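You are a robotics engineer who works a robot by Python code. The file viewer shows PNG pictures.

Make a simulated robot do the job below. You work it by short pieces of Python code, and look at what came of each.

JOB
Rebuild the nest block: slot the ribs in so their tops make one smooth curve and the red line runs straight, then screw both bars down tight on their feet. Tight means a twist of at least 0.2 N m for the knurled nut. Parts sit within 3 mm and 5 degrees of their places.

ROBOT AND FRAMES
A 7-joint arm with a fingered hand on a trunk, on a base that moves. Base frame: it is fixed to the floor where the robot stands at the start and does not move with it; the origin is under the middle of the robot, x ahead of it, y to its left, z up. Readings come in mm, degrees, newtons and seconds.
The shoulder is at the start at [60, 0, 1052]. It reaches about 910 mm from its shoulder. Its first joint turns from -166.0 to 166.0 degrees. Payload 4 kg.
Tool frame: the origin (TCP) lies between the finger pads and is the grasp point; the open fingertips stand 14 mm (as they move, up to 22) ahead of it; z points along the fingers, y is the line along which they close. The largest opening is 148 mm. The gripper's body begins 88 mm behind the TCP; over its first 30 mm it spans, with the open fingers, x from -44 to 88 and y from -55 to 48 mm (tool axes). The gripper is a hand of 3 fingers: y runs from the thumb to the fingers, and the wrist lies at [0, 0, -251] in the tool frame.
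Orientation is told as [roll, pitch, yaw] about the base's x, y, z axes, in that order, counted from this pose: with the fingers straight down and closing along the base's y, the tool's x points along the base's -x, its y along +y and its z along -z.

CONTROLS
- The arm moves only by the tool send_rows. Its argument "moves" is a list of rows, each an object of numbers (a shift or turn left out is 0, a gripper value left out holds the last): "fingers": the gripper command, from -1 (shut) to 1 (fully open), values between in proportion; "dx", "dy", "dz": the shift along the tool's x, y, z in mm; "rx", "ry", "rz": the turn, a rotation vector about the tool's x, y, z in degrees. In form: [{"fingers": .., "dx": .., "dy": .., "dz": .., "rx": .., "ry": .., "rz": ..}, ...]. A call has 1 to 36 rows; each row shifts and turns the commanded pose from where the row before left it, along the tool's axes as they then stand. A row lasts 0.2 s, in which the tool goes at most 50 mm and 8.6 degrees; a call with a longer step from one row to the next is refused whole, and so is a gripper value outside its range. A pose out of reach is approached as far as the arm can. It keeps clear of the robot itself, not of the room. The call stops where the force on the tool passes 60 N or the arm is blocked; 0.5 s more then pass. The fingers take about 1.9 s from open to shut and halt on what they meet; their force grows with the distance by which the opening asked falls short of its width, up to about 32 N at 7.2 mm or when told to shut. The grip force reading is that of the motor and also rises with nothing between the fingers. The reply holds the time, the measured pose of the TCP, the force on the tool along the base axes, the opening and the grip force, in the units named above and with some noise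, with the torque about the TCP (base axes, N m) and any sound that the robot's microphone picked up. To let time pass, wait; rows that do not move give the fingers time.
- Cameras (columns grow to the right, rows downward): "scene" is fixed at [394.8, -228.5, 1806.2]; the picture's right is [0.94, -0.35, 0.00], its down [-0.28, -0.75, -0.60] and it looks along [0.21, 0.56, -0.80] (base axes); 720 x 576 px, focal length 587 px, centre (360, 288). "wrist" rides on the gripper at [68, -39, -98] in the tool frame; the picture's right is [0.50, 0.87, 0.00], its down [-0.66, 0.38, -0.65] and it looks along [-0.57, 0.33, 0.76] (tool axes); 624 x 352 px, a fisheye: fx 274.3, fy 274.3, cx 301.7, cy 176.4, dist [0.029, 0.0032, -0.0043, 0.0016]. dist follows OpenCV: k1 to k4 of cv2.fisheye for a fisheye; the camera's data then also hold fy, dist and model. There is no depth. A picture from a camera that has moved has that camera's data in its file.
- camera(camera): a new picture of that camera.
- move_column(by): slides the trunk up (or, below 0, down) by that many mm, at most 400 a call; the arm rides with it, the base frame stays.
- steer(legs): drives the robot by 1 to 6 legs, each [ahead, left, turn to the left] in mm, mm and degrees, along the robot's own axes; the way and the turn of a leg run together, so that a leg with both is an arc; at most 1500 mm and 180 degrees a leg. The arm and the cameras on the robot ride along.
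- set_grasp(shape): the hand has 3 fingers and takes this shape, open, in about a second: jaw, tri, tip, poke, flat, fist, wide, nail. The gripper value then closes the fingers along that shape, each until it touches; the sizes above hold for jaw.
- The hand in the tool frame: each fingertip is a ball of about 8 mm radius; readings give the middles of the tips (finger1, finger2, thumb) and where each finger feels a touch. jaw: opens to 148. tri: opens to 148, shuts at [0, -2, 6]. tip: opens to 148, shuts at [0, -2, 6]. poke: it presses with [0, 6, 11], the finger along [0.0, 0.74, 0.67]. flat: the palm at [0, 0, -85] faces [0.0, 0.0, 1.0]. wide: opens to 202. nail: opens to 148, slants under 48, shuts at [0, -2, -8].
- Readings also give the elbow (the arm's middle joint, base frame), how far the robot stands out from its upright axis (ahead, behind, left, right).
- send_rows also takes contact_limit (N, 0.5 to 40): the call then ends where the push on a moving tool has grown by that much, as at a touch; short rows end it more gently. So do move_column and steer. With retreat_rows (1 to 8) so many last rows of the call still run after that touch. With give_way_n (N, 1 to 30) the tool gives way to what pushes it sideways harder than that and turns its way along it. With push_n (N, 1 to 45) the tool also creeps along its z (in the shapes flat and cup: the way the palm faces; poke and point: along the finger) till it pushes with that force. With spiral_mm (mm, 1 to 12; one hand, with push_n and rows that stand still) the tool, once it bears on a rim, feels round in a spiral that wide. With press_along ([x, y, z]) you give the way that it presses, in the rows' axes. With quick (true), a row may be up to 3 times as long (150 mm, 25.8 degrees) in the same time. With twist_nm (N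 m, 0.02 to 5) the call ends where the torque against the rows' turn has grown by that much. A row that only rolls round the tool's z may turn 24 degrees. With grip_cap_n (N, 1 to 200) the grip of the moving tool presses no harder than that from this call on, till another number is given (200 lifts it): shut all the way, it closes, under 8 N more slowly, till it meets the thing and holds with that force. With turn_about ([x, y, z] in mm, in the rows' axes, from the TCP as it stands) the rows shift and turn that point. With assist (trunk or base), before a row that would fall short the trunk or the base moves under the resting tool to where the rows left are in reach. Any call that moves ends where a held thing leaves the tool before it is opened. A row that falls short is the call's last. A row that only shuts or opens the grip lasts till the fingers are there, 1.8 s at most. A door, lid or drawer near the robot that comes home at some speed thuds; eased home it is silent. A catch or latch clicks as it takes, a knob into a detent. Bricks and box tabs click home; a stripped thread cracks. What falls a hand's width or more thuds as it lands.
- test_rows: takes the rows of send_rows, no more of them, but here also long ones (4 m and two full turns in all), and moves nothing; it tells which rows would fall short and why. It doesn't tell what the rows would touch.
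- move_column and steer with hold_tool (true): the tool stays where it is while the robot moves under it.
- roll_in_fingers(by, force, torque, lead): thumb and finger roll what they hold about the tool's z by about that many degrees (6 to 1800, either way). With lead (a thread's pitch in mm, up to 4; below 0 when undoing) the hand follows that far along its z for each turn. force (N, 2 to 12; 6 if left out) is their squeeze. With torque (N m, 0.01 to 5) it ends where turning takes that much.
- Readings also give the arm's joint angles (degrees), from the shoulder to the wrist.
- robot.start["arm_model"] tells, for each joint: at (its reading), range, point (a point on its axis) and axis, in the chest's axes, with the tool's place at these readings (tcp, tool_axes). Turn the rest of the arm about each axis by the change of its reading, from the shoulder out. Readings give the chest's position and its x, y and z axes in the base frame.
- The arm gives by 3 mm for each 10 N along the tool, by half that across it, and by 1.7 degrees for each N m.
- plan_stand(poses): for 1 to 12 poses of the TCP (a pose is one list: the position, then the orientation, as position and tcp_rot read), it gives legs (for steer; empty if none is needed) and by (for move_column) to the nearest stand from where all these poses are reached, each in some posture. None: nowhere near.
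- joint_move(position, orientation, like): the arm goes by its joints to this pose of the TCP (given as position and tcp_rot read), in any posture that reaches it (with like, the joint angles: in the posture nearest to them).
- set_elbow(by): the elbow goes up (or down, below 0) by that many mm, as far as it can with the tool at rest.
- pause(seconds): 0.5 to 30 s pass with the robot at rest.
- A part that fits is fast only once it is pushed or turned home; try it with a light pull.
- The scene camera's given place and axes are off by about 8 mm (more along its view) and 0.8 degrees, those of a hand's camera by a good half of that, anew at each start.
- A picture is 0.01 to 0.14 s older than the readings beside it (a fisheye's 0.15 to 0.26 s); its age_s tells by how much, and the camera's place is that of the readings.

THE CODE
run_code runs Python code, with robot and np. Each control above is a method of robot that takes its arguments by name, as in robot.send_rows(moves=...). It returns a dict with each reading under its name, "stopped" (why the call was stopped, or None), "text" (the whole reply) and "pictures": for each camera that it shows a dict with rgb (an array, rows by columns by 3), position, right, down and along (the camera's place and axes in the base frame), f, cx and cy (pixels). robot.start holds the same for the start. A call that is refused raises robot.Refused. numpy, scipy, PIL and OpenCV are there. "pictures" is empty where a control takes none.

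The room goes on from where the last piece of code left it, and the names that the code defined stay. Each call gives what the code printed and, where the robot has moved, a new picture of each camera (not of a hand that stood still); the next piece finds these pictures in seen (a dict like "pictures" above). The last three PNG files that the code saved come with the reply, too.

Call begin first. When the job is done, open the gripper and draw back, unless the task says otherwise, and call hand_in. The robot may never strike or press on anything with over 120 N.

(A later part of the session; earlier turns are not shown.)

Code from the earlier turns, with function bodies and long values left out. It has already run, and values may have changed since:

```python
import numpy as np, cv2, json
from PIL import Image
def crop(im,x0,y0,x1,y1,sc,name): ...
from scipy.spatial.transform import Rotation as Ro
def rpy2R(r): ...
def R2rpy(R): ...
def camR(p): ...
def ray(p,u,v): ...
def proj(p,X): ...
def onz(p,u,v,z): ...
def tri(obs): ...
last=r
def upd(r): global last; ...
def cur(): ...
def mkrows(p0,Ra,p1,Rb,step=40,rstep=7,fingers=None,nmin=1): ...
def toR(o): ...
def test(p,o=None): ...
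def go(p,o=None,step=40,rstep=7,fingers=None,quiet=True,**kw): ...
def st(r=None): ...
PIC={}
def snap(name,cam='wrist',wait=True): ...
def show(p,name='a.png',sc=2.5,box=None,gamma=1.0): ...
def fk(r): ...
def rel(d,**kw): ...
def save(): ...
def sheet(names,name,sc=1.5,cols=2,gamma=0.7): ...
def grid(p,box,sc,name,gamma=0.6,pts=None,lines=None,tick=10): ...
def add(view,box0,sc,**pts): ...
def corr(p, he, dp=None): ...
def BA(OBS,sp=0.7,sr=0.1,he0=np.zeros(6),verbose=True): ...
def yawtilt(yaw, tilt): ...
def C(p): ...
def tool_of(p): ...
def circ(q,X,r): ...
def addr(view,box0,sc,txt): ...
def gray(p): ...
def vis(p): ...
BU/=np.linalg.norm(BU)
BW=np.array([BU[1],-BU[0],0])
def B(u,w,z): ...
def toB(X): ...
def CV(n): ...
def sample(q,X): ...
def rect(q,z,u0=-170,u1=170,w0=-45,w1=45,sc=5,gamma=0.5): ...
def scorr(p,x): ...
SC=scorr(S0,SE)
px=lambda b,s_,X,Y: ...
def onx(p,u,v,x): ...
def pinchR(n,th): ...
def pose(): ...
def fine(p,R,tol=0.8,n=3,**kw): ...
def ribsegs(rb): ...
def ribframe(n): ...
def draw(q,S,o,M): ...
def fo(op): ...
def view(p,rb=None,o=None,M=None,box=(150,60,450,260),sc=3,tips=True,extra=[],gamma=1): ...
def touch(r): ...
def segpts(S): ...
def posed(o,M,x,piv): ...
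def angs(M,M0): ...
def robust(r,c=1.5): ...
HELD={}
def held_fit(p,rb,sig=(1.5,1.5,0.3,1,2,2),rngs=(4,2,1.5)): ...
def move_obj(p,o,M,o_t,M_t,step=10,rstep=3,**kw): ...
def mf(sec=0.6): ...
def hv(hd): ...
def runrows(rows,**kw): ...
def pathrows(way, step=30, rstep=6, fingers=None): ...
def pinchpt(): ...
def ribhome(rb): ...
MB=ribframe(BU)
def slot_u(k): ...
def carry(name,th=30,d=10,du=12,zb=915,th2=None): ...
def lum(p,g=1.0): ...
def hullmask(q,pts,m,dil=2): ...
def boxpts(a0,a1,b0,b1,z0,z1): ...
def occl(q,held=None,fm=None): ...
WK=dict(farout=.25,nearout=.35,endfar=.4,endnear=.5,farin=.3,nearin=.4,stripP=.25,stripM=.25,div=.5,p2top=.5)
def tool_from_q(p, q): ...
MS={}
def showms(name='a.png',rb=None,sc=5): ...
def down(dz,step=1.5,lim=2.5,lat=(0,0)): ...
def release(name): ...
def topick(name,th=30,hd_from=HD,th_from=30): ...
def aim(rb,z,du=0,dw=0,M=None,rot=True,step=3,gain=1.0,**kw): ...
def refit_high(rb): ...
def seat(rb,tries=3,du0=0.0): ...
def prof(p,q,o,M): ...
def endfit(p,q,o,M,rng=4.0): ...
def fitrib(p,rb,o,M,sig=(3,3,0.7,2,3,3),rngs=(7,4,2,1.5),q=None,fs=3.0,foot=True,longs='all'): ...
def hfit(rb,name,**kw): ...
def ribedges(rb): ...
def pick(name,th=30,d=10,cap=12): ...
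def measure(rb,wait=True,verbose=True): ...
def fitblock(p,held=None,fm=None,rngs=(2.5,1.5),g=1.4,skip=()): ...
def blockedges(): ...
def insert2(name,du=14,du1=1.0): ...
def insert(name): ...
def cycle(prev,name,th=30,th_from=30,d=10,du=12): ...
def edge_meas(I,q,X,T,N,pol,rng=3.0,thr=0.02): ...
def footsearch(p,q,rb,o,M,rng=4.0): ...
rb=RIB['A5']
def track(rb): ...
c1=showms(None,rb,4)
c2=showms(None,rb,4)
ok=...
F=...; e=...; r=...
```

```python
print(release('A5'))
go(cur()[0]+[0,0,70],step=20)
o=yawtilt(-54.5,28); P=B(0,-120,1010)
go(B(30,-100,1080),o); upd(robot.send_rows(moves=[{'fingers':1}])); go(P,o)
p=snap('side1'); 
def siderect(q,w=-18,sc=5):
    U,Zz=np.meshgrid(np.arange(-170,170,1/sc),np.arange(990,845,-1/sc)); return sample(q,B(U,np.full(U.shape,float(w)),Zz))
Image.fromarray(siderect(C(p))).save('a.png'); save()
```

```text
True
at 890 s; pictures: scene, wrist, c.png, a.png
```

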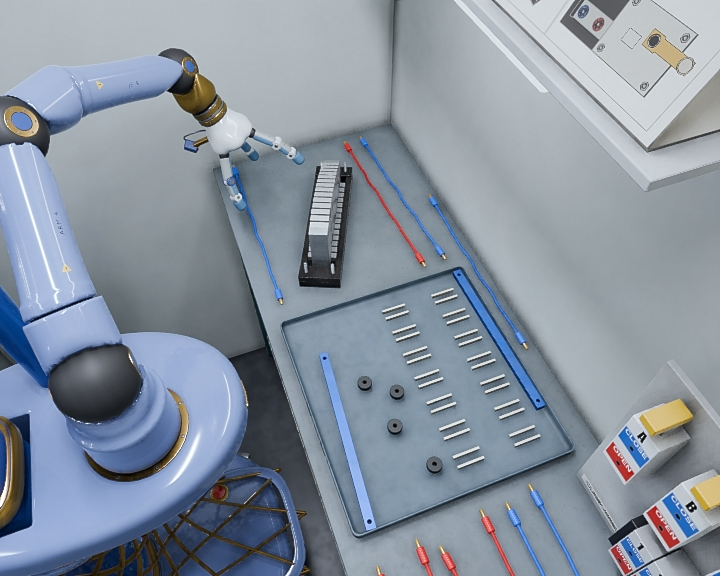

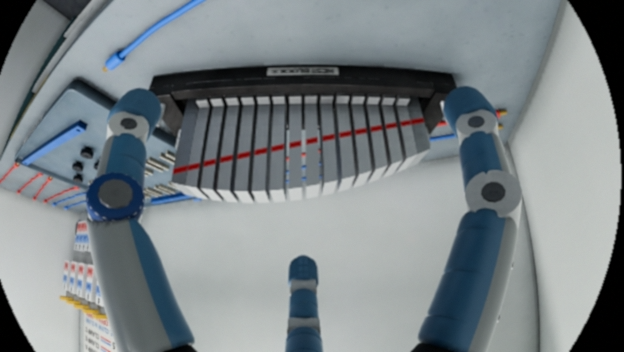

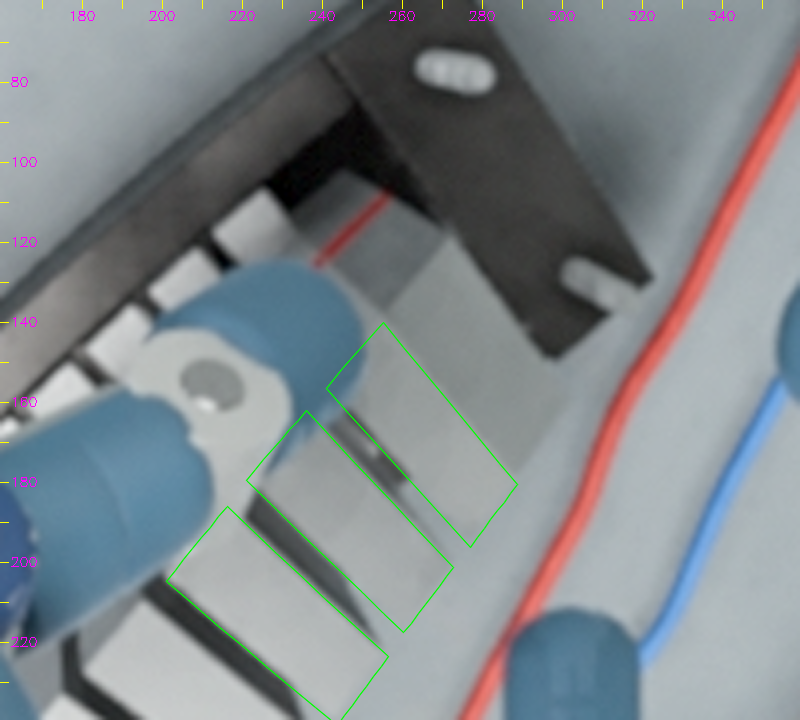

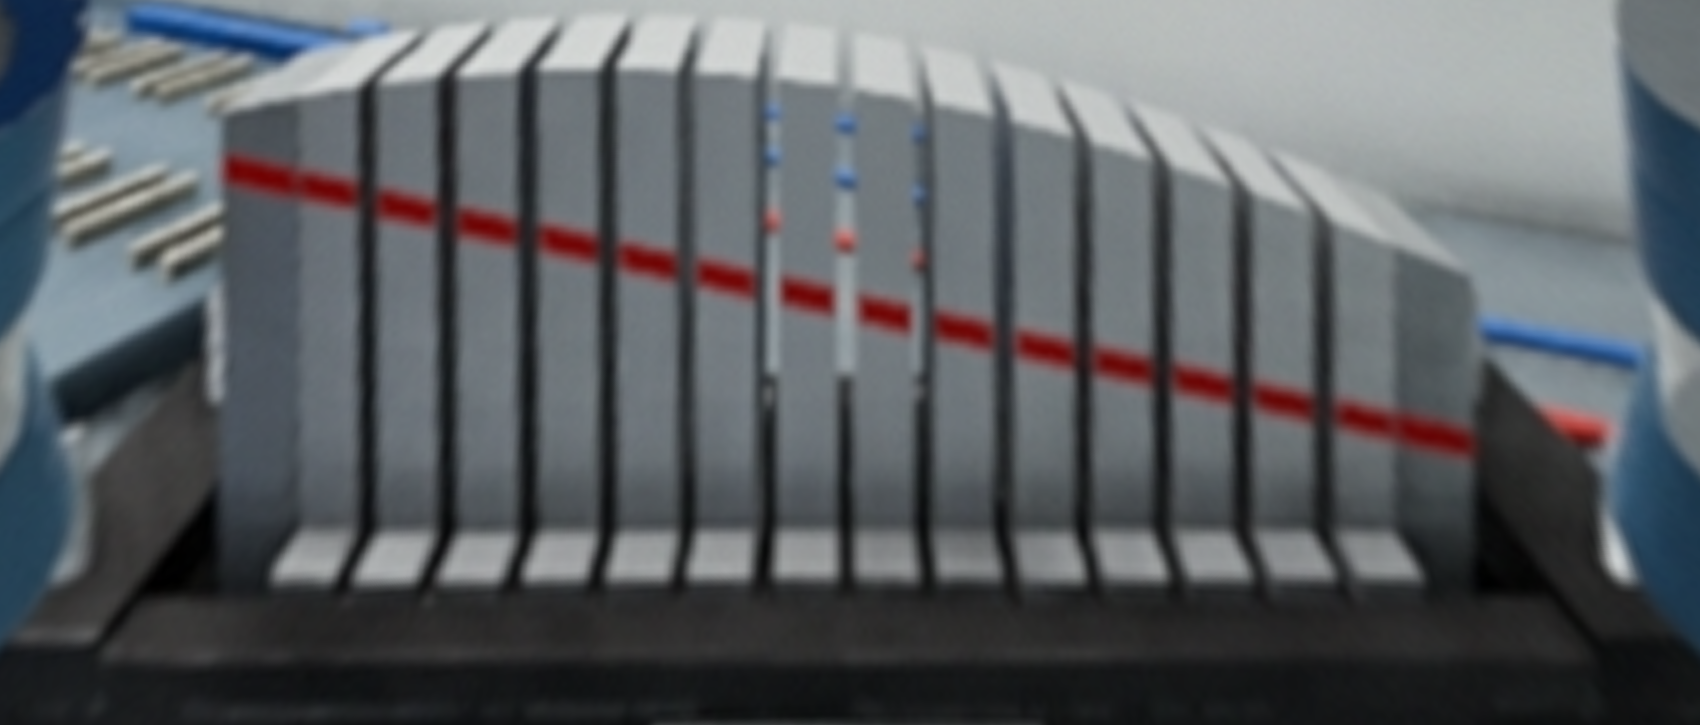

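```python
import inspect
print(last['text'])
s=snap('sc_b0','scene',wait=False)
grid(s,(0,0,720,576),2,'a.png',gamma=0.8,tick=20)
print(proj(SC,[[514.8,307.2,865],[487.5,7.8,865],[832.3,393.7,865],[835,92.6,865]]))
print(list(PIC.keys())[:60])
```

```text
t: 889.7
position: [520.0, 675.3, 1008.3]
tcp_rot: [14.9, -23.8, -57.6]
force: [-0.2, -0.1, -0.7]
mean force: [-0.12, -0.11, -0.4]
torque: [-0.04, -0.01, 0.02]
opening: 145.8
gripper_force: 0.1
shape: tri
fingertips: [[71.6, 40.4, 5.6], [-71.5, 40.5, 5.8], [0.6, -81.9, 5.5]]
joint angles: [-99.4, 49.0, -55.4, 83.8, 12.8, 58.7, 15.1]
elbow: [182.4, 509.9, 1318.7]
trunk travel left (down, up): [-548.0, 42.0]
robot x, y, heading: [129.9, 243.0, -0.6]
stands out: [465.0, 315.0, 540.0, 298.0]
chest position: [131.5, 242.5, 1113.3]
chest axes: [[1.0, -0.0098, 0.0], [0.0098, 1.0, -0.0002], [0.0, 0.0002, 1.0]]
[[324.19 357.9 ]
 [368.92 521.32]
 [458.82 274.37]
 [537.27 400.66]]
['b1', 'b2', 'b3', 'b4', 'b5', 'b6', 'b7', 'b8', 'b9', 'b10', 'b11', 'b12', 'b13', 't1', 't2', 't3', 't4', 't5', 't6', 'm0', 'm', 'up', '_', 'g50', 'g45', 'g41', 'g37', 'g33', 'g29', 'h0', 'h1', 'h2', 'rel', 'w1', 'pkB2', 'c1', 'c2', 'c3', 'ms', 'plB2', 'pkA3', 'hi', 'plA3', 'pkA7', 'plA7', 'pkB5', 'plB5', 'pkA1', 'plA1', 'w2', 'pkB7', 'x1', 'x2', 'x3', 'plB7', 'pkA6', 'top', 'plA6', 'pkB3', 'plB3']
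at 890 s; pictures: a.png
```

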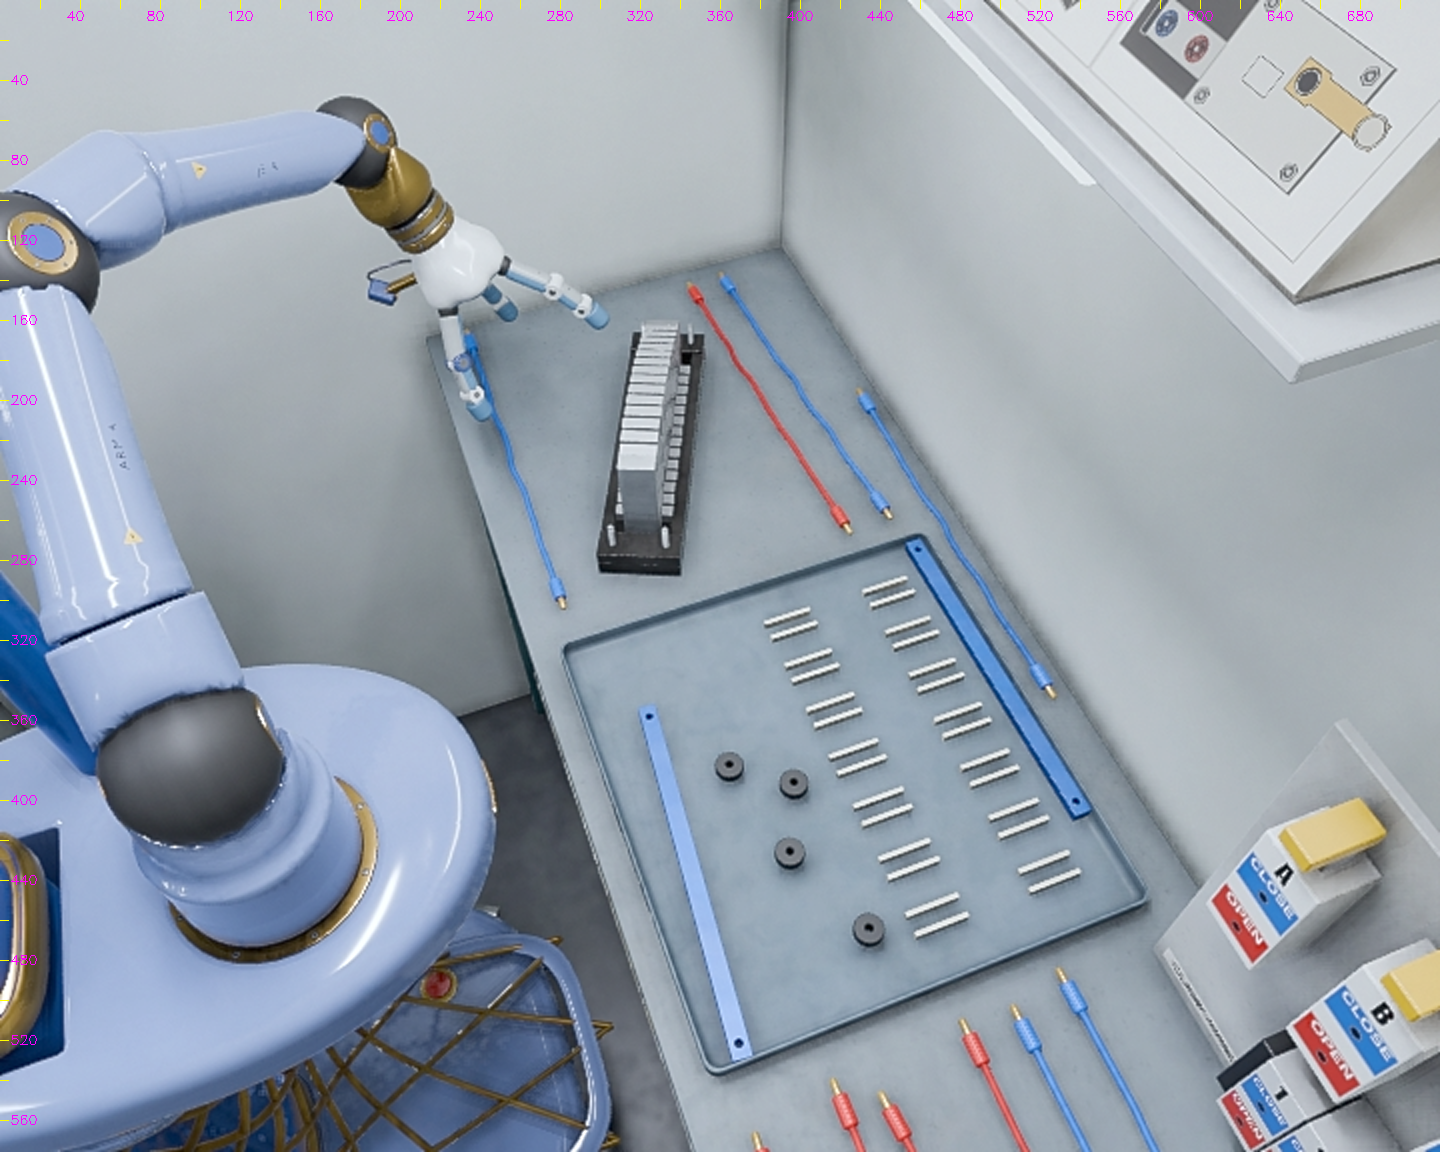

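```python
print(BU,BW,B(-150,27,908),B(-150,-27,908))
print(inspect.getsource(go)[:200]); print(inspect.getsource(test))
t,R=cur()
go(t+[0,0,70])
go([560,420,1080],yawtilt(-54.5,0))
test([540,330,960],yawtilt(0,0))
test([540,330,960],yawtilt(60,0))
test([540,330,960],yawtilt(-120,0))
print(last['joint_angles'] if 'joint_angles' in last else last.keys())
```

```text
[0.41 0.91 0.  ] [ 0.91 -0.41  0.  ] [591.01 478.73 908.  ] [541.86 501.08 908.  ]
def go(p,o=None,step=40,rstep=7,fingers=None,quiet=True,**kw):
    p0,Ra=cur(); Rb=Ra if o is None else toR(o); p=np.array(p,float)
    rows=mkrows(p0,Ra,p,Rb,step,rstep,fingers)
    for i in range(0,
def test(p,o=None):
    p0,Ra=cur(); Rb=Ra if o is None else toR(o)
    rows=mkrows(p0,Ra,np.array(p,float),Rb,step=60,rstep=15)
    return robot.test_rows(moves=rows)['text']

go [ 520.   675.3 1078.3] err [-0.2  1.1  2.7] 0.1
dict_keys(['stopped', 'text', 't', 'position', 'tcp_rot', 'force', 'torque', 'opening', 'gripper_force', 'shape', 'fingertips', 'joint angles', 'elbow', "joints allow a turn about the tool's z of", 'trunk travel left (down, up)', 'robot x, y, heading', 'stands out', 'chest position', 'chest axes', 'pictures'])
at 892 s; pictures: scene, wrist
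```

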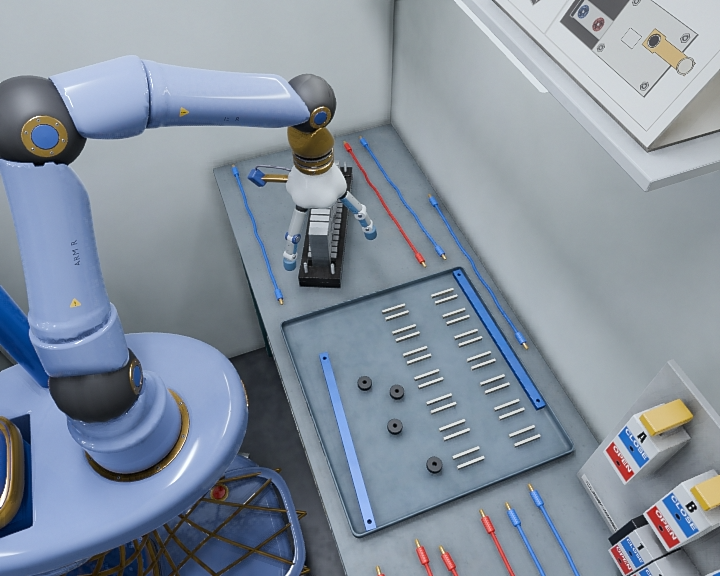

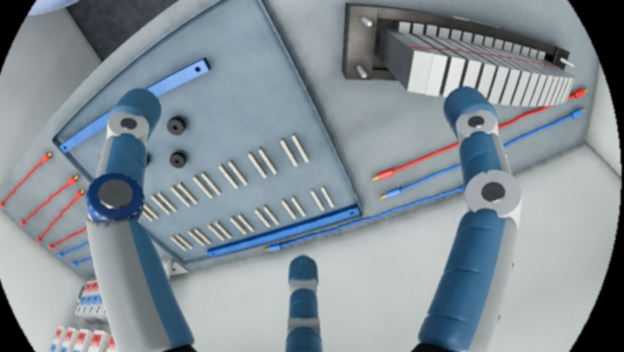

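```python
go([525,305,960],yawtilt(-54.5,0)); go([525,305,895]); snap('r1')
go([520,295,895],yawtilt(-120,0)); snap('r2')
go([520,300,900],yawtilt(-120,-20)); snap('r3')
go([560,300,905],yawtilt(-30,0)); snap('r4')
sheet(['r1','r2','r3','r4'],'a.png',sc=1.6)
print(last['joint angles'])
for n in ['r1','r2','r3','r4']: print(n,proj(C(PIC[n]),[514.8,307.2,865]))
```

```text
go [525. 305. 960.] err [-2.  -2.5 -1.1] 0.36
go [525. 305. 895.] err [ 2.5 -0.7  0.6] 0.35
go [520. 295. 895.] err [-2.5  0.   1. ] 0.33
go [520. 300. 900.] err [ 0.6 -1.5  4.7] 1.79
go [560. 300. 905.] err [ 1.9  2.2 -5.2] 2.04
[-42.6, 29.9, -40.3, 124.0, 35.4, 37.8, -83.8]
r1 [[297.06 132.21]]
r2 [[299.62 131.99]]
r3 [[295.58 148.79]]
r4 [[309.63  69.98]]
at 903 s; pictures: scene, wrist, a.png
```

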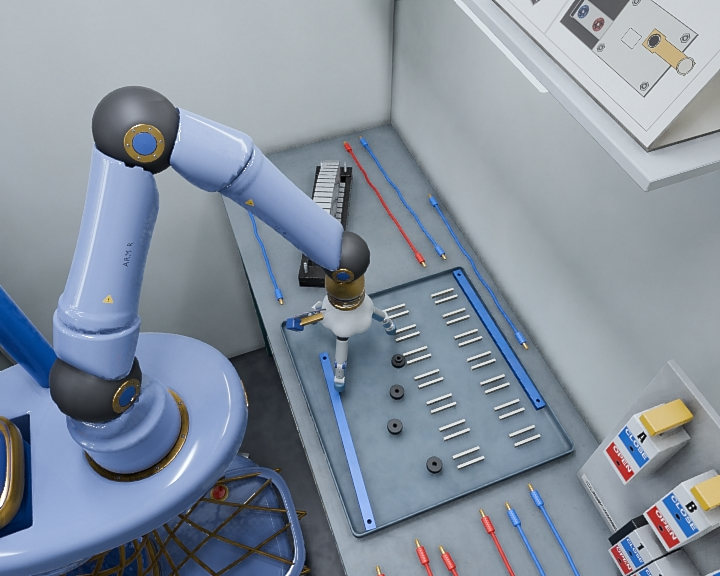

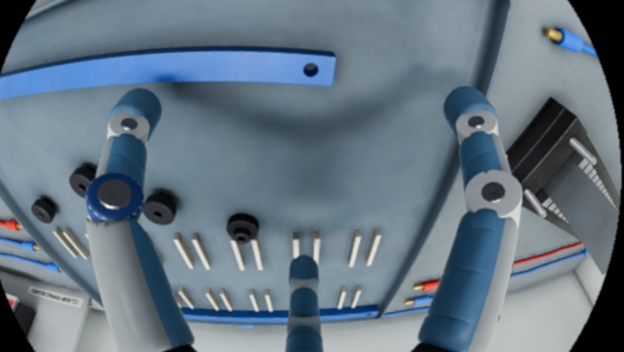

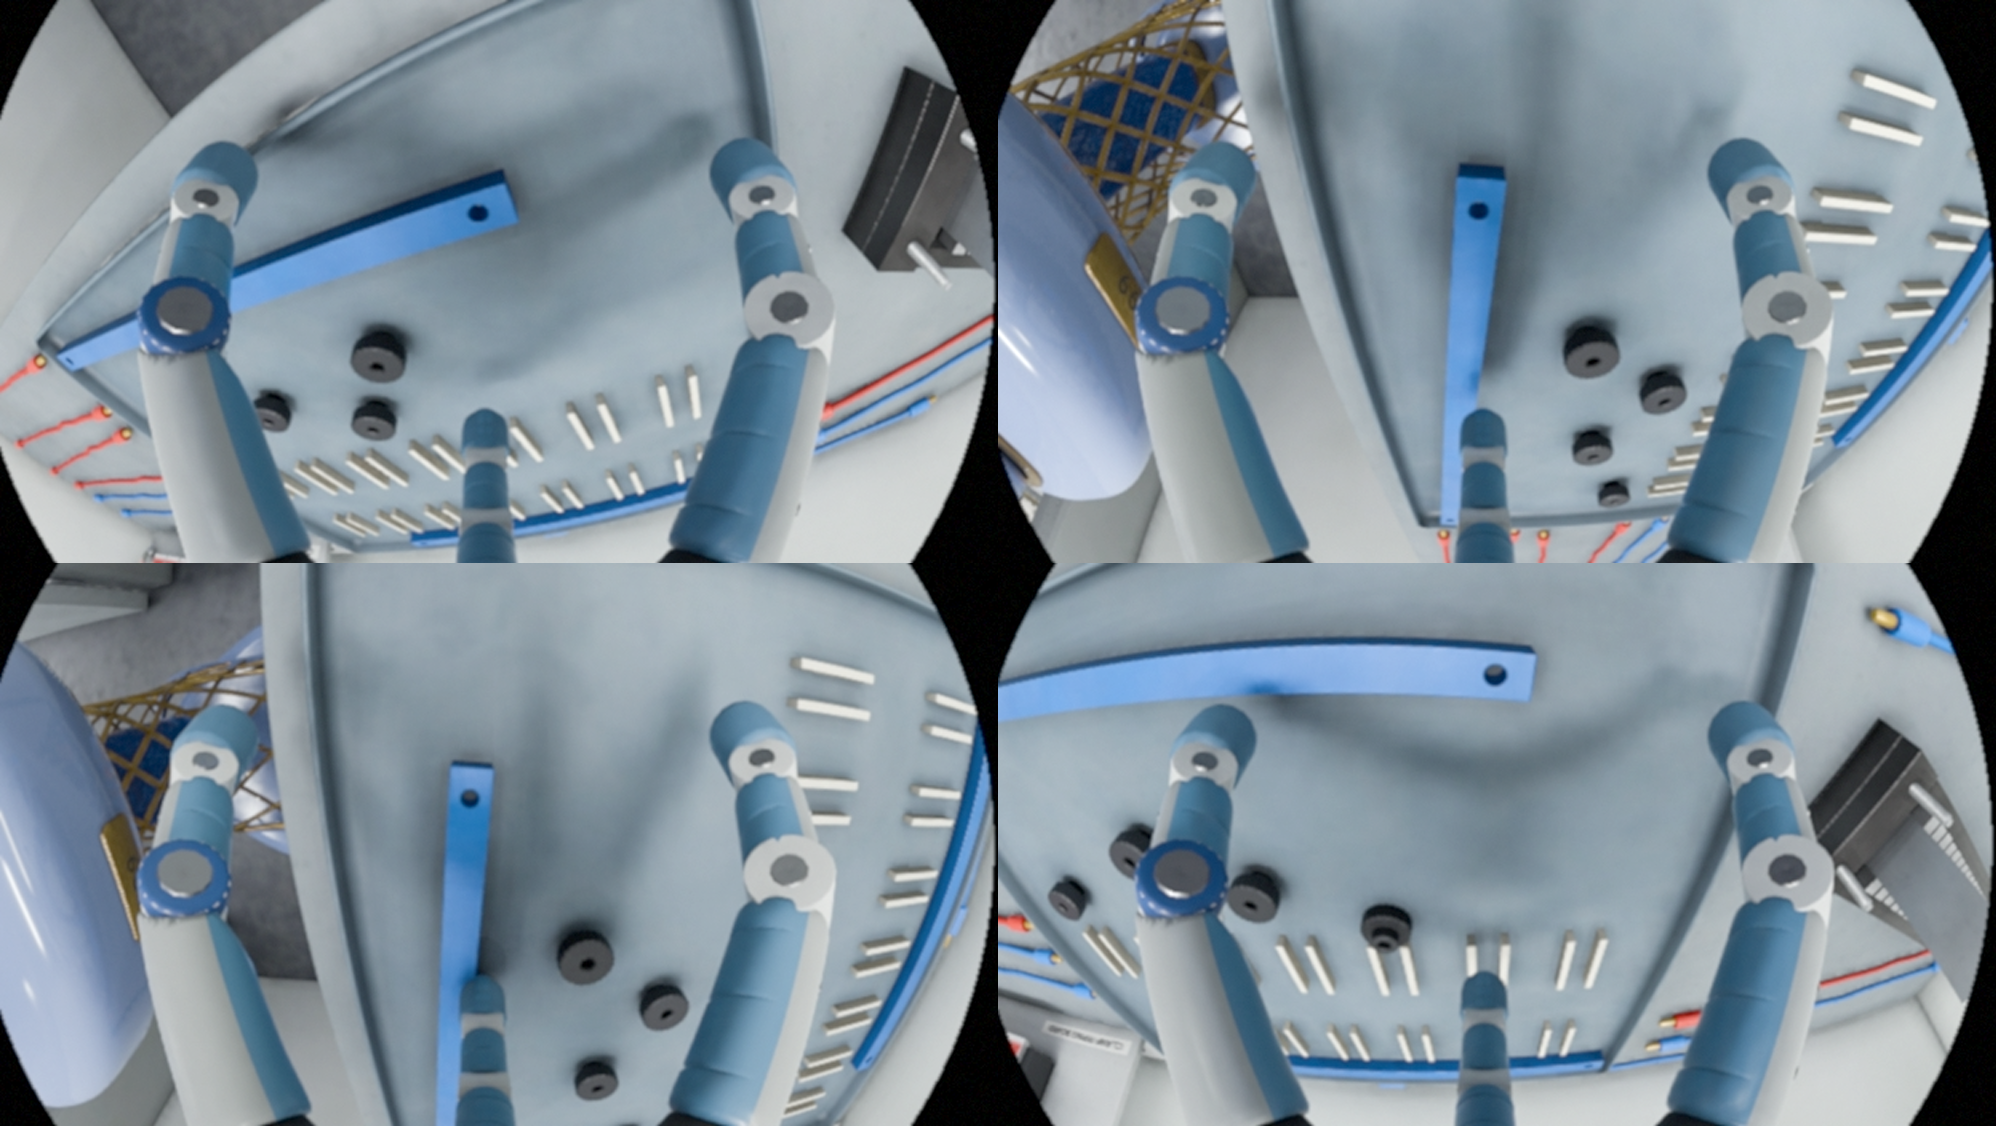

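```python
t,R=cur(); go(t+[0,0,40])
ims=[grid(PIC['r1'],(250,85,350,165),9,None,gamma=0.7),grid(PIC['r2'],(250,85,350,165),9,None,gamma=0.7),
     grid(PIC['r3'],(250,110,350,190),9,None,gamma=0.7),grid(PIC['r4'],(260,30,360,110),9,None,gamma=0.7)]
Image.fromarray(np.vstack([np.hstack(ims[:2]),np.hstack(ims[2:])])).save('a.png')
ims=[grid(PIC['r1'],(200,190,280,290),8,None,gamma=0.4),grid(PIC['r2'],(345,190,425,290),8,None,gamma=0.4),grid(PIC['r4'],(200,190,280,290),8,None,gamma=0.4)]
Image.fromarray(np.hstack(ims)).save('b.png')
```

```text
go [561.8 302.1 939.7] err [ 1.6 -1.6 -1.1] 0.14
at 904 s; pictures: scene, wrist, a.png, b.png
```

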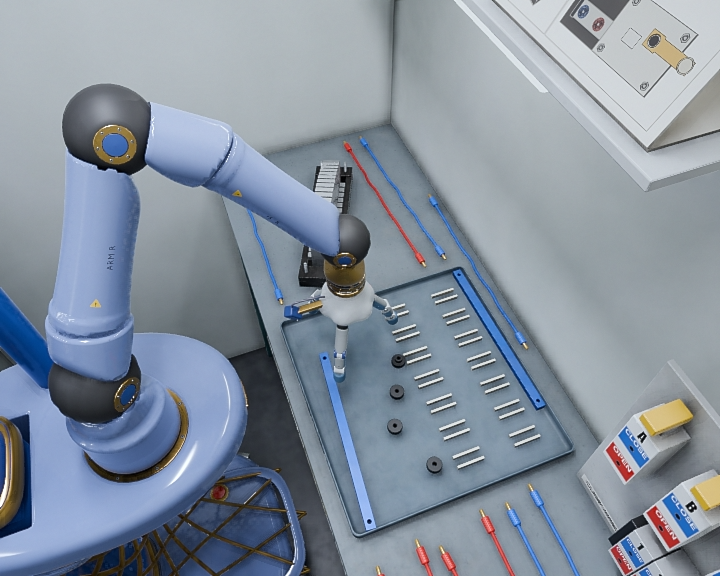

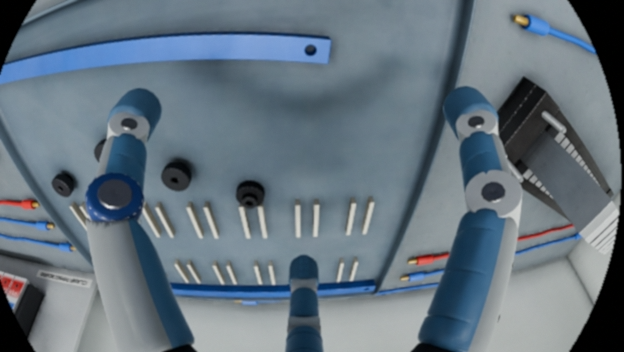

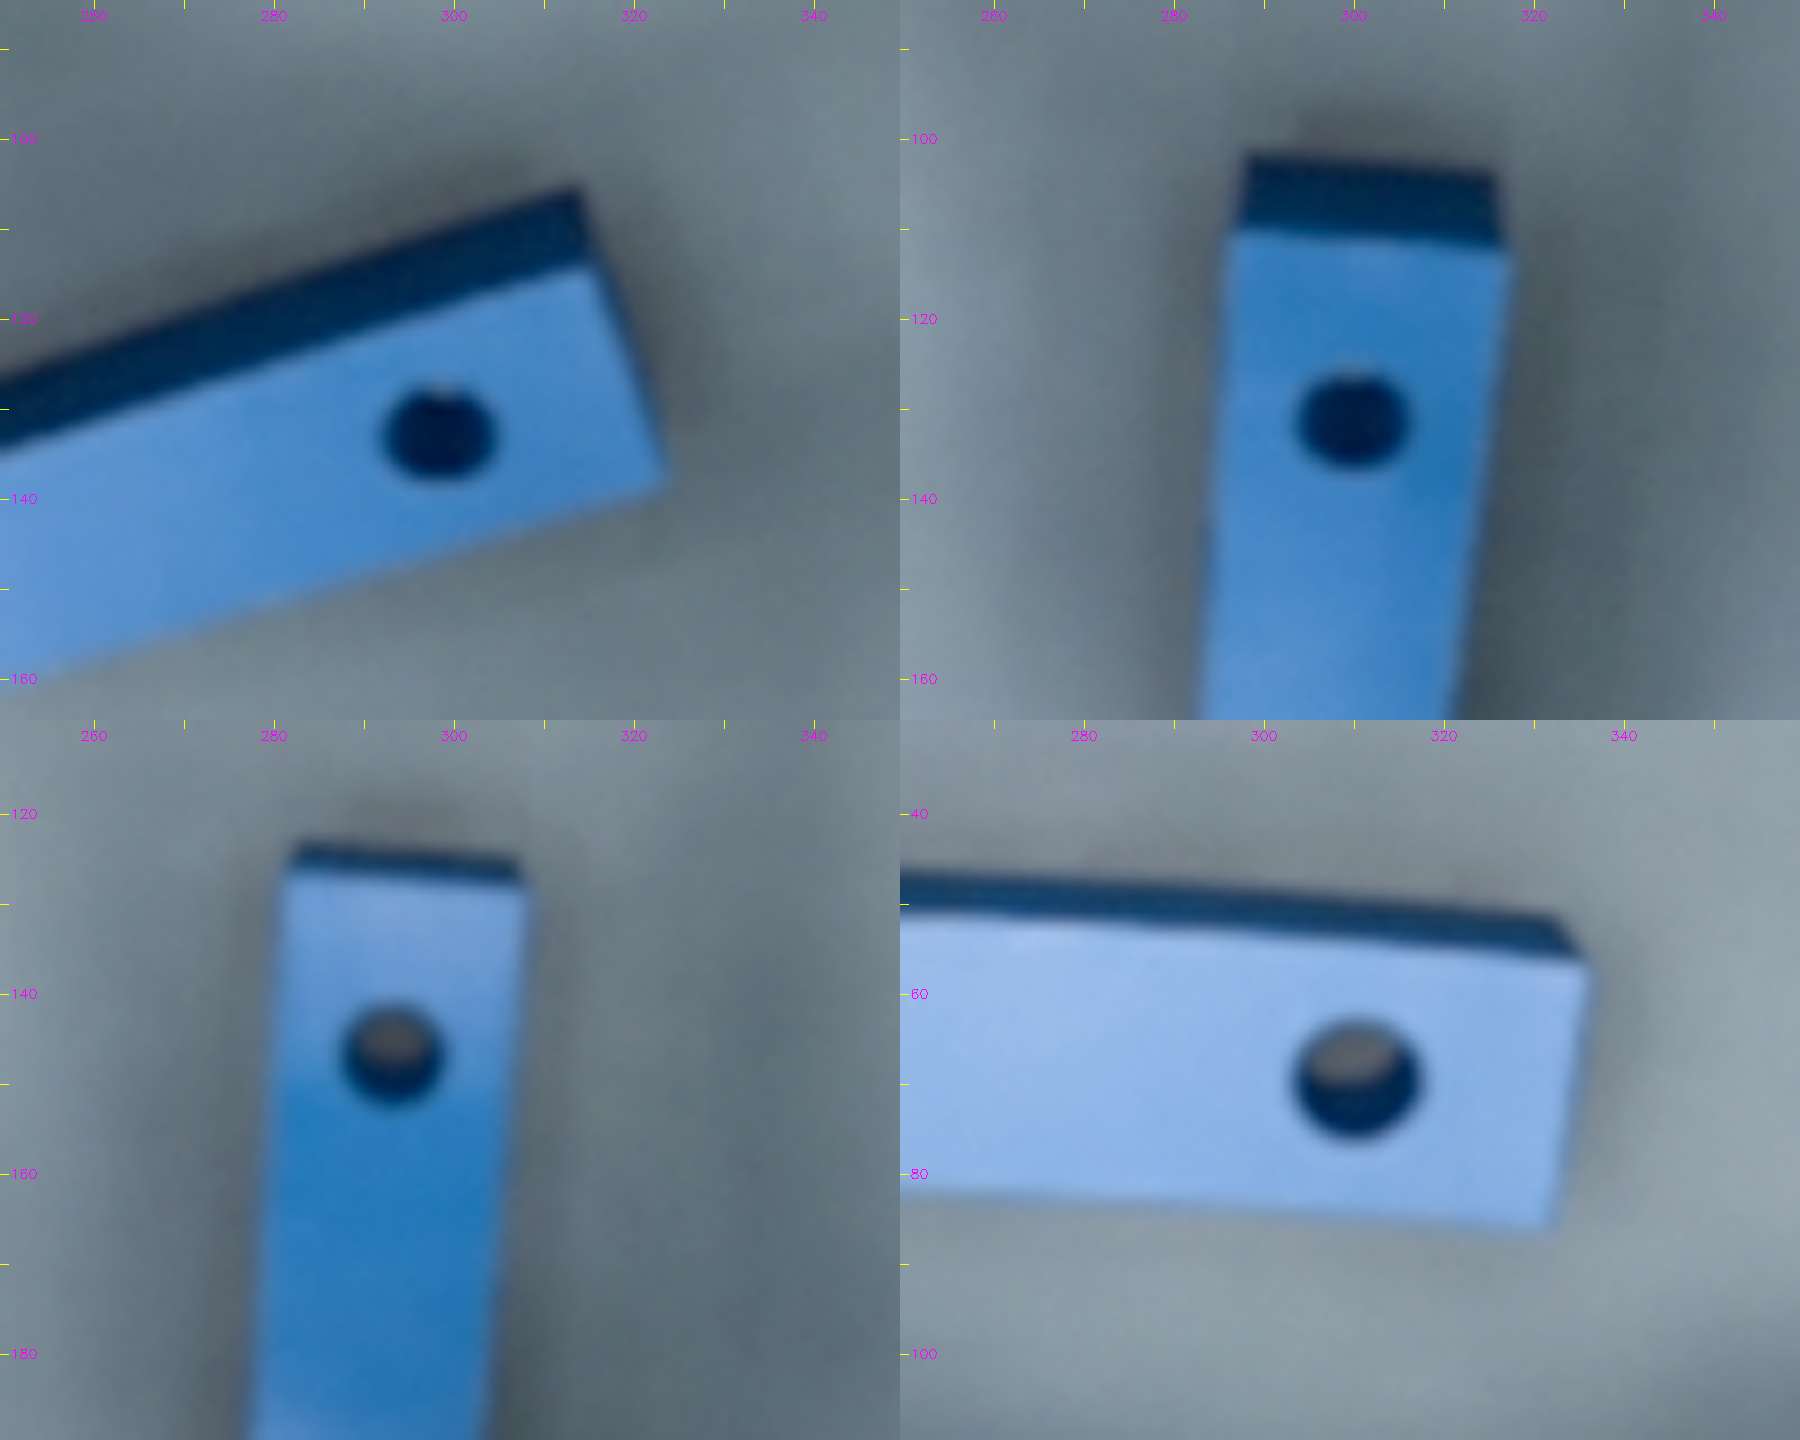

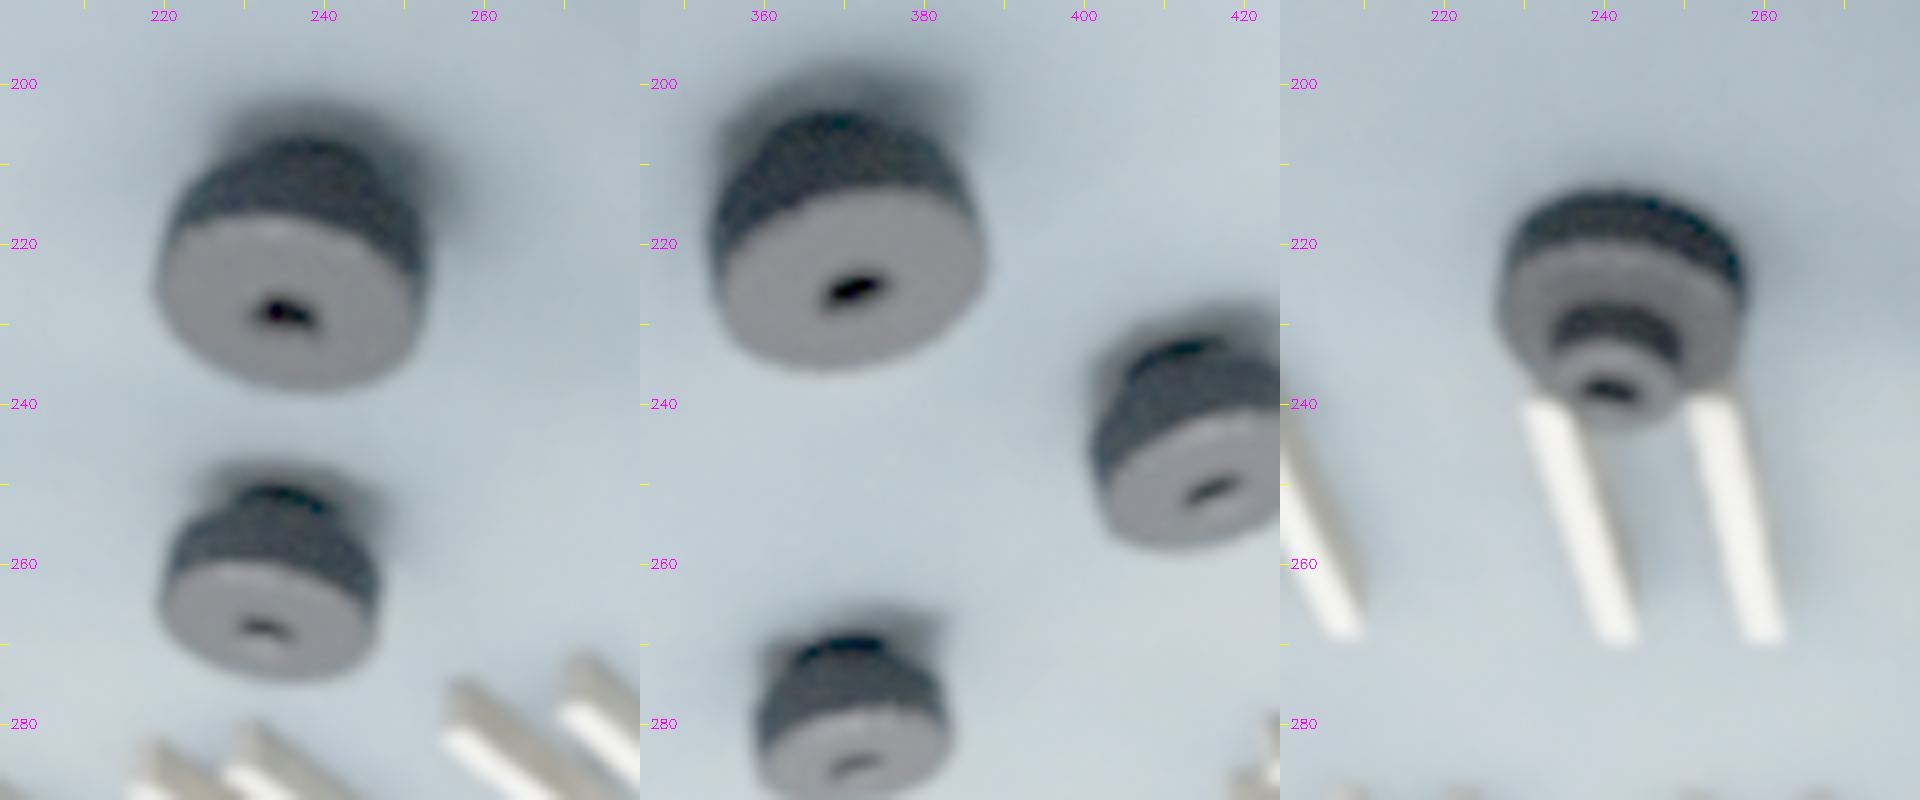

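```python
def P_(n,box,sc,X,Y,off=(0,0)):
    return (C(PIC[n]),box[0]+(X-off[0]+0.5)/sc-0.5,box[1]+(Y-off[1]+0.5)/sc-0.5)
a=lambda X,Y:P_('r1',(250,85),9,X,Y); b=lambda X,Y:P_('r2',(250,85),9,X,Y,(900,0)); c=lambda X,Y:P_('r3',(250,110),9,X,Y,(0,720)); d=lambda X,Y:P_('r4',(260,30),9,X,Y,(900,720))
h,e=tri([a(441,432),b(1354,419),c(394,1056),d(1358,1080)]); print('hole',h,e)
c1,e=tri([a(597,262),b(1230,229),c(283,870),d(1592,961)]); print('c1',c1,e)
c2,e=tri([a(672,482),b(1513,249),c(533,885),d(1553,1233)]); print('c2',c2,e)
c1b,e=tri([a(580,183),b(1243,150),c(293,841),d(1558,914)]); print('c1b',c1b,e)
print('width',np.linalg.norm(c1-c2),'hole to end',np.linalg.norm((c1+c2)/2-h))
z=h[2]
for f,p1,p2 in [(a,(382,434),(499,434)),(b,(1295,420),(1412,420)),(c,(341,1056),(447,1056)),(d,(1290,1080),(1426,1080))]:
    print('hole dia',np.linalg.norm(onz(*f(*p1),z)-onz(*f(*p2),z)))
for f,p1,p2 in [(a,(597,262),(580,183)),(b,(1230,229),(1243,150))]:
    A=onz(*f(*p1),z); o,dd=ray(*f(*p2)); s=np.dot((A-o)[:2],dd[:2])/np.dot(dd[:2],dd[:2]); print('thick',A[2]-(o+s*dd)[2])
# nut
n1=lambda X,Y:P_('r1',(200,190),8,X,Y); n2=lambda X,Y:P_('r2',(345,190),8,X,Y,(640,0)); n4=lambda X,Y:P_('r4',(200,190),8,X,Y,(1280,0))
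N,e=tri([n1(285,308),n2(853,284)]); print('nut top',N,e)
print('nut dia',np.linalg.norm(onz(*n1(155,288),N[2])-onz(*n1(422,322),N[2])))
print('flipped', onz(*n4(1610,386),N[2]), 'collar dia',np.linalg.norm(onz(*n4(1545,378),N[2])-onz(*n4(1678,392),N[2])))
```

```text
hole [514.42 308.1  865.72] [array([-0.3, -0.8]), array([-1.1,  0.2]), array([1.6, 0.8]), array([1.1, 0.2])]
c1 [507.56 320.9  865.78] [array([-0.9, -1. ]), array([-1. ,  0.3]), array([1.7, 0.7]), array([1.6, 0.4])]
c2 [523.68 319.38 865.48] [array([-0. , -0.9]), array([-1.1,  0.2]), array([1.6, 1. ]), array([1.1, 0.1])]
c1b [507.7  320.52 854.64] [array([-0.4, -1.1]), array([-1.2,  0.5]), array([1.9, 0.7]), array([1.3, 0.2])]
width 16.190259480410514 hole to end 12.096305322809796
hole dia 6.9985754951700745
hole dia 6.994422160629931
hole dia 7.002193129013049
hole dia 7.464547569291439
thick 10.50103164838606
thick 10.73167680585118
nut top [565.98 232.1  869.06] [array([-0.1,  0.2]), array([-0.1, -0.2])]
nut dia 24.887225168480036
flipped [641.45 255.38 869.06] collar dia 13.08465922264991
at 904 s; pictures: none, as the robot has not moved
```

```python
def handpts():
    T=np.array(last['fingertips'],float)
    return T
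def chk(p,o=None,op=None):
    p0,Ra=cur(); Rb=Ra if o is None else toR(o); p=np.array(p,float); rv=Ro.from_matrix(Ra.T@Rb).as_rotvec()
    T=handpts(); lo=1e9; hx=-1e9
    for f in np.linspace(0,1,25):
        R=Ra@Ro.from_rotvec(rv*f).as_matrix(); t=p0+(p-p0)*f
        W=t+T@R.T; lo=min(lo,W[:,2].min()-9); cam=t+R@np.array([78,-45,-98.]); lo=min(lo,cam[2]-25)
        hx=max(hx,W[:,0].max()+10,cam[0]+22,(t+R@np.array([0,0,-110.]))[0]+60)
    return lo,hx
def sgo(p,o=None,zmin=880,xmax=878,**kw):
    lo,hx=chk(p,o)
    if lo<zmin or hx>xmax: raise Exception(f'path too close: low {lo:.1f} xmax {hx:.1f}')
    return go(p,o,**kw)
def grip(op,**kw): return upd(robot.send_rows(moves=[dict(fingers=float(np.clip(op/74-1,-1,1)))],**kw))
grip(60)
def tiltx(R,deg): # swing the fingers toward +x by deg
    return Ro.from_rotvec([0,-np.radians(deg),0]).as_matrix()@R
R=tiltx(yawtilt(-120,0),20)
print(R[:,2],test([825,385,915],R))
sgo([700,385,950],yawtilt(-120,0))
sgo([825,385,915],R); snap('r5')
sgo([825,330,915],R); snap('r6')
print(last['joint angles'])
for n in ['r5','r6']: print(proj(C(PIC[n]),[832.3,393.7,865]))
sheet(['r5','r6'],'a.png',sc=2.5,cols=1)
```

```text
[ 0.34  0.   -0.94] every row is in reach
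fingertips at the last pose, as now bent (base frame): [[855.0, 405.0, 924.0], [824.0, 348.0, 913.0], [793.0, 406.0, 901.0]]
go [700. 385. 950.] err [-3.7  0.   3.4] 0.59
go [825. 385. 915.] err [-0.5  3.1 -0.4] 0.52
[-39.9, 60.1, -53.6, 79.5, 59.8, 46.9, 3.3]
[[288.34 120.96]]
[[282.32  26.1 ]]
at 912 s; pictures: scene, wrist, a.png
```

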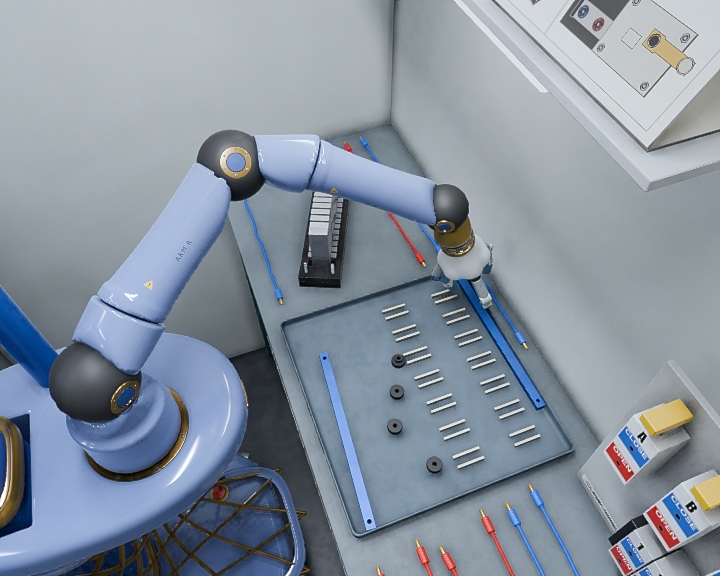

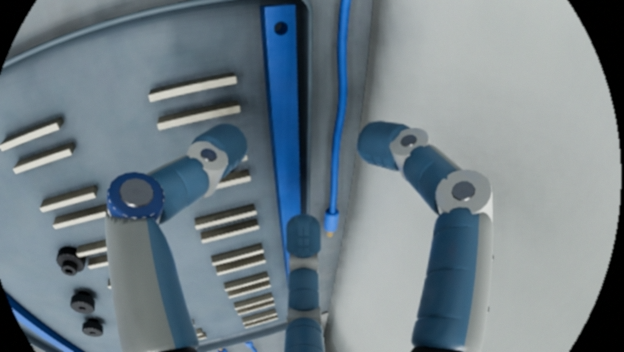

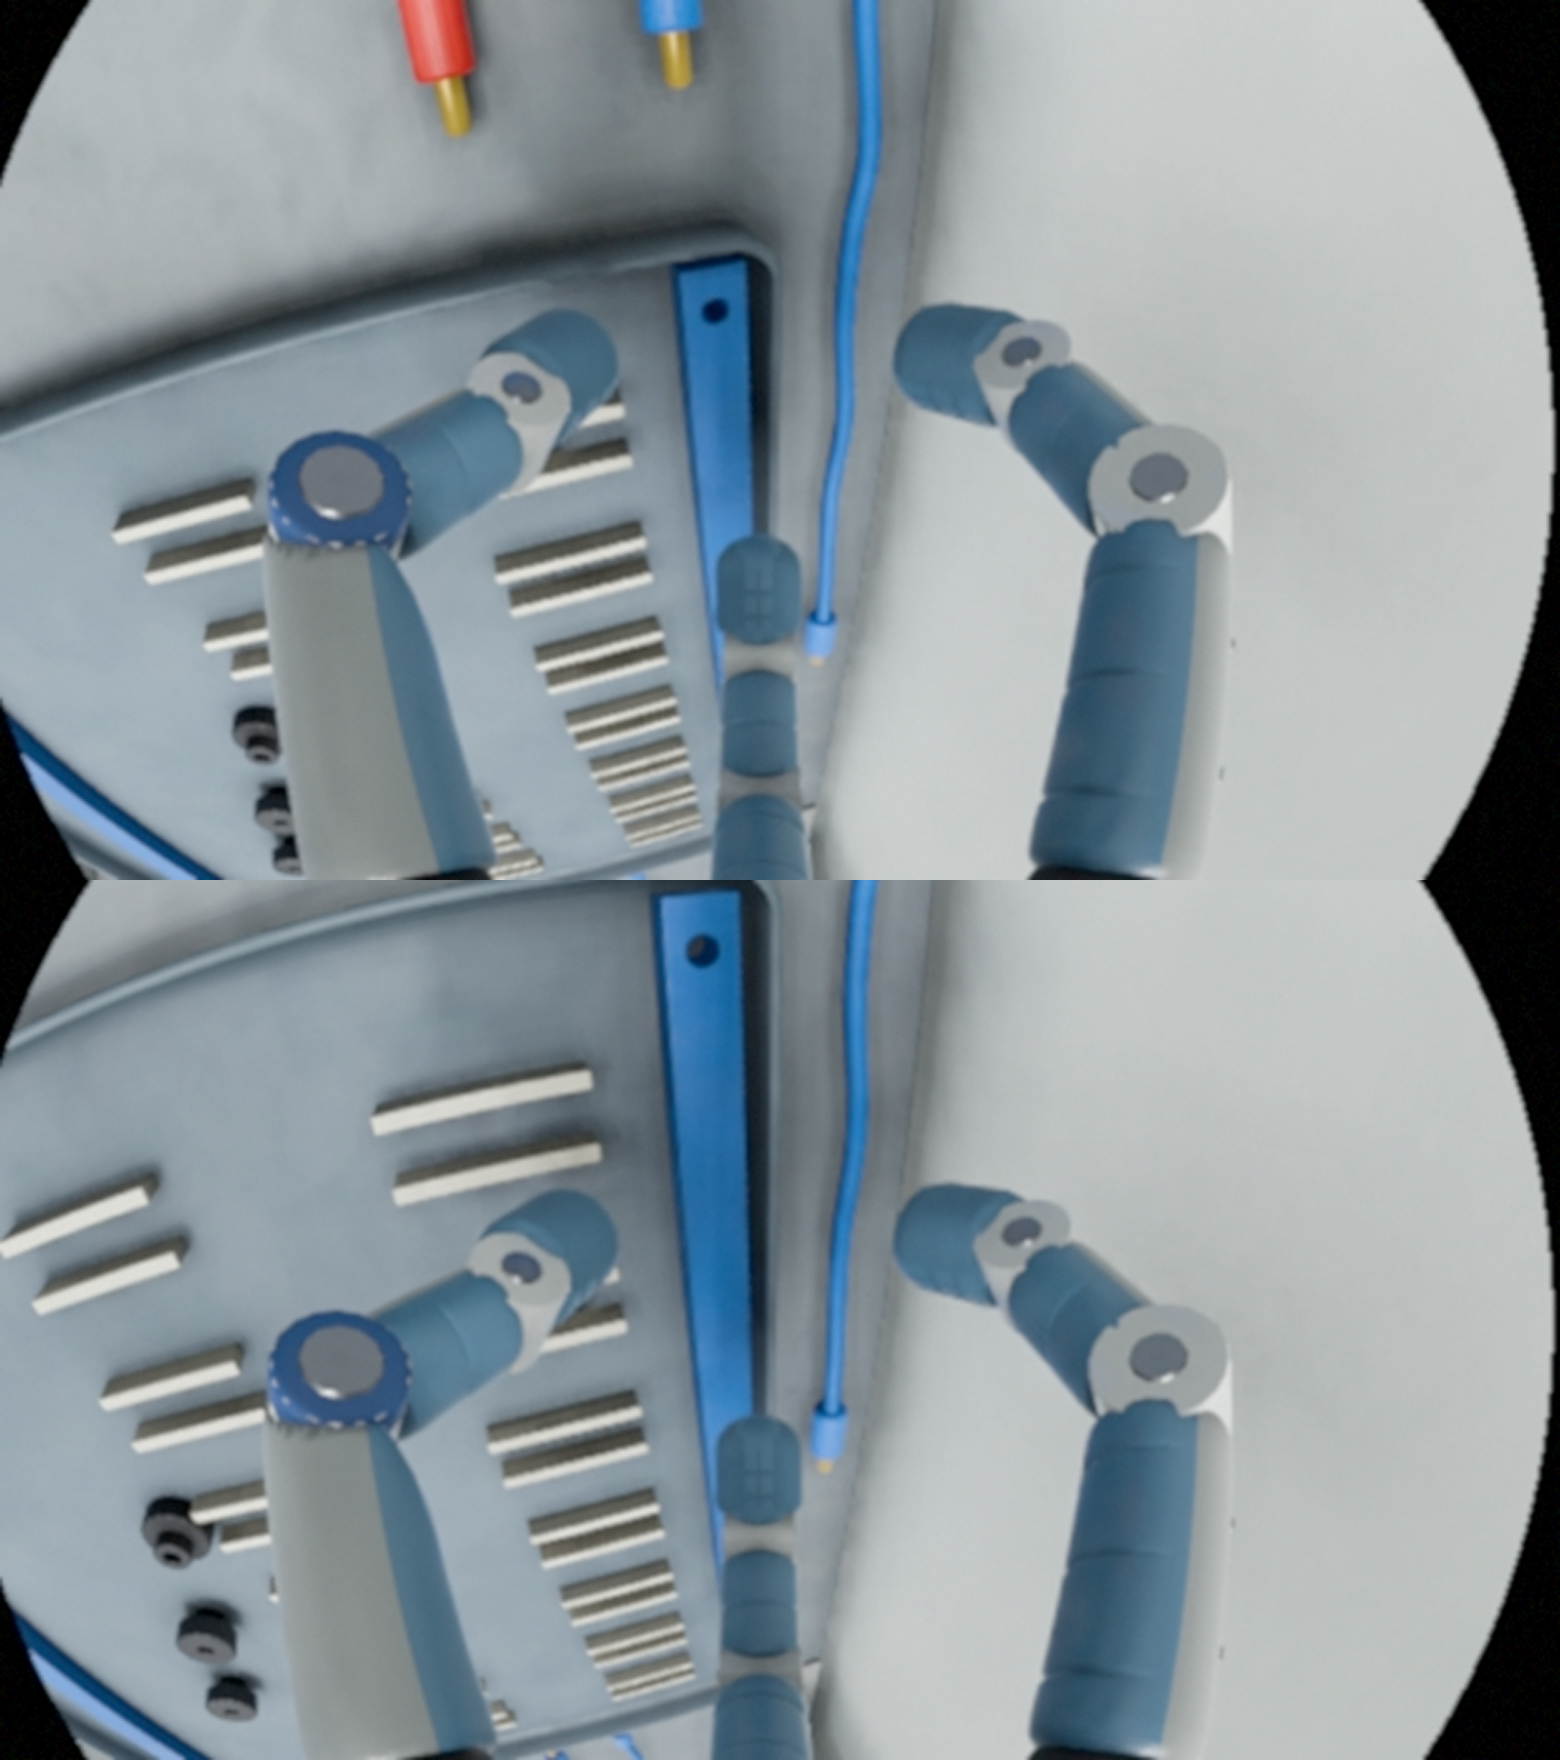

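```python
print(WK)
sgo([720,330,960],yawtilt(-120,0))
sgo([510,160,930],yawtilt(-35.2,0))
grip(54)
snap('r7'); print(last['joint angles'])
```

```text
{'farout': 0.25, 'nearout': 0.35, 'endfar': 0.4, 'endnear': 0.5, 'farin': 0.3, 'nearin': 0.4, 'stripP': 0.25, 'stripM': 0.25, 'div': 0.5, 'p2top': 0.5, 'end-1': 0.4, 'end1': 0.4, 'p2out': 0.5, 'footM': 0.7, 'footP': 0.7}
[-29.9, 21.3, -49.6, 131.5, 26.7, 37.7, -94.9]
at 918 s; pictures: scene, wrist
```

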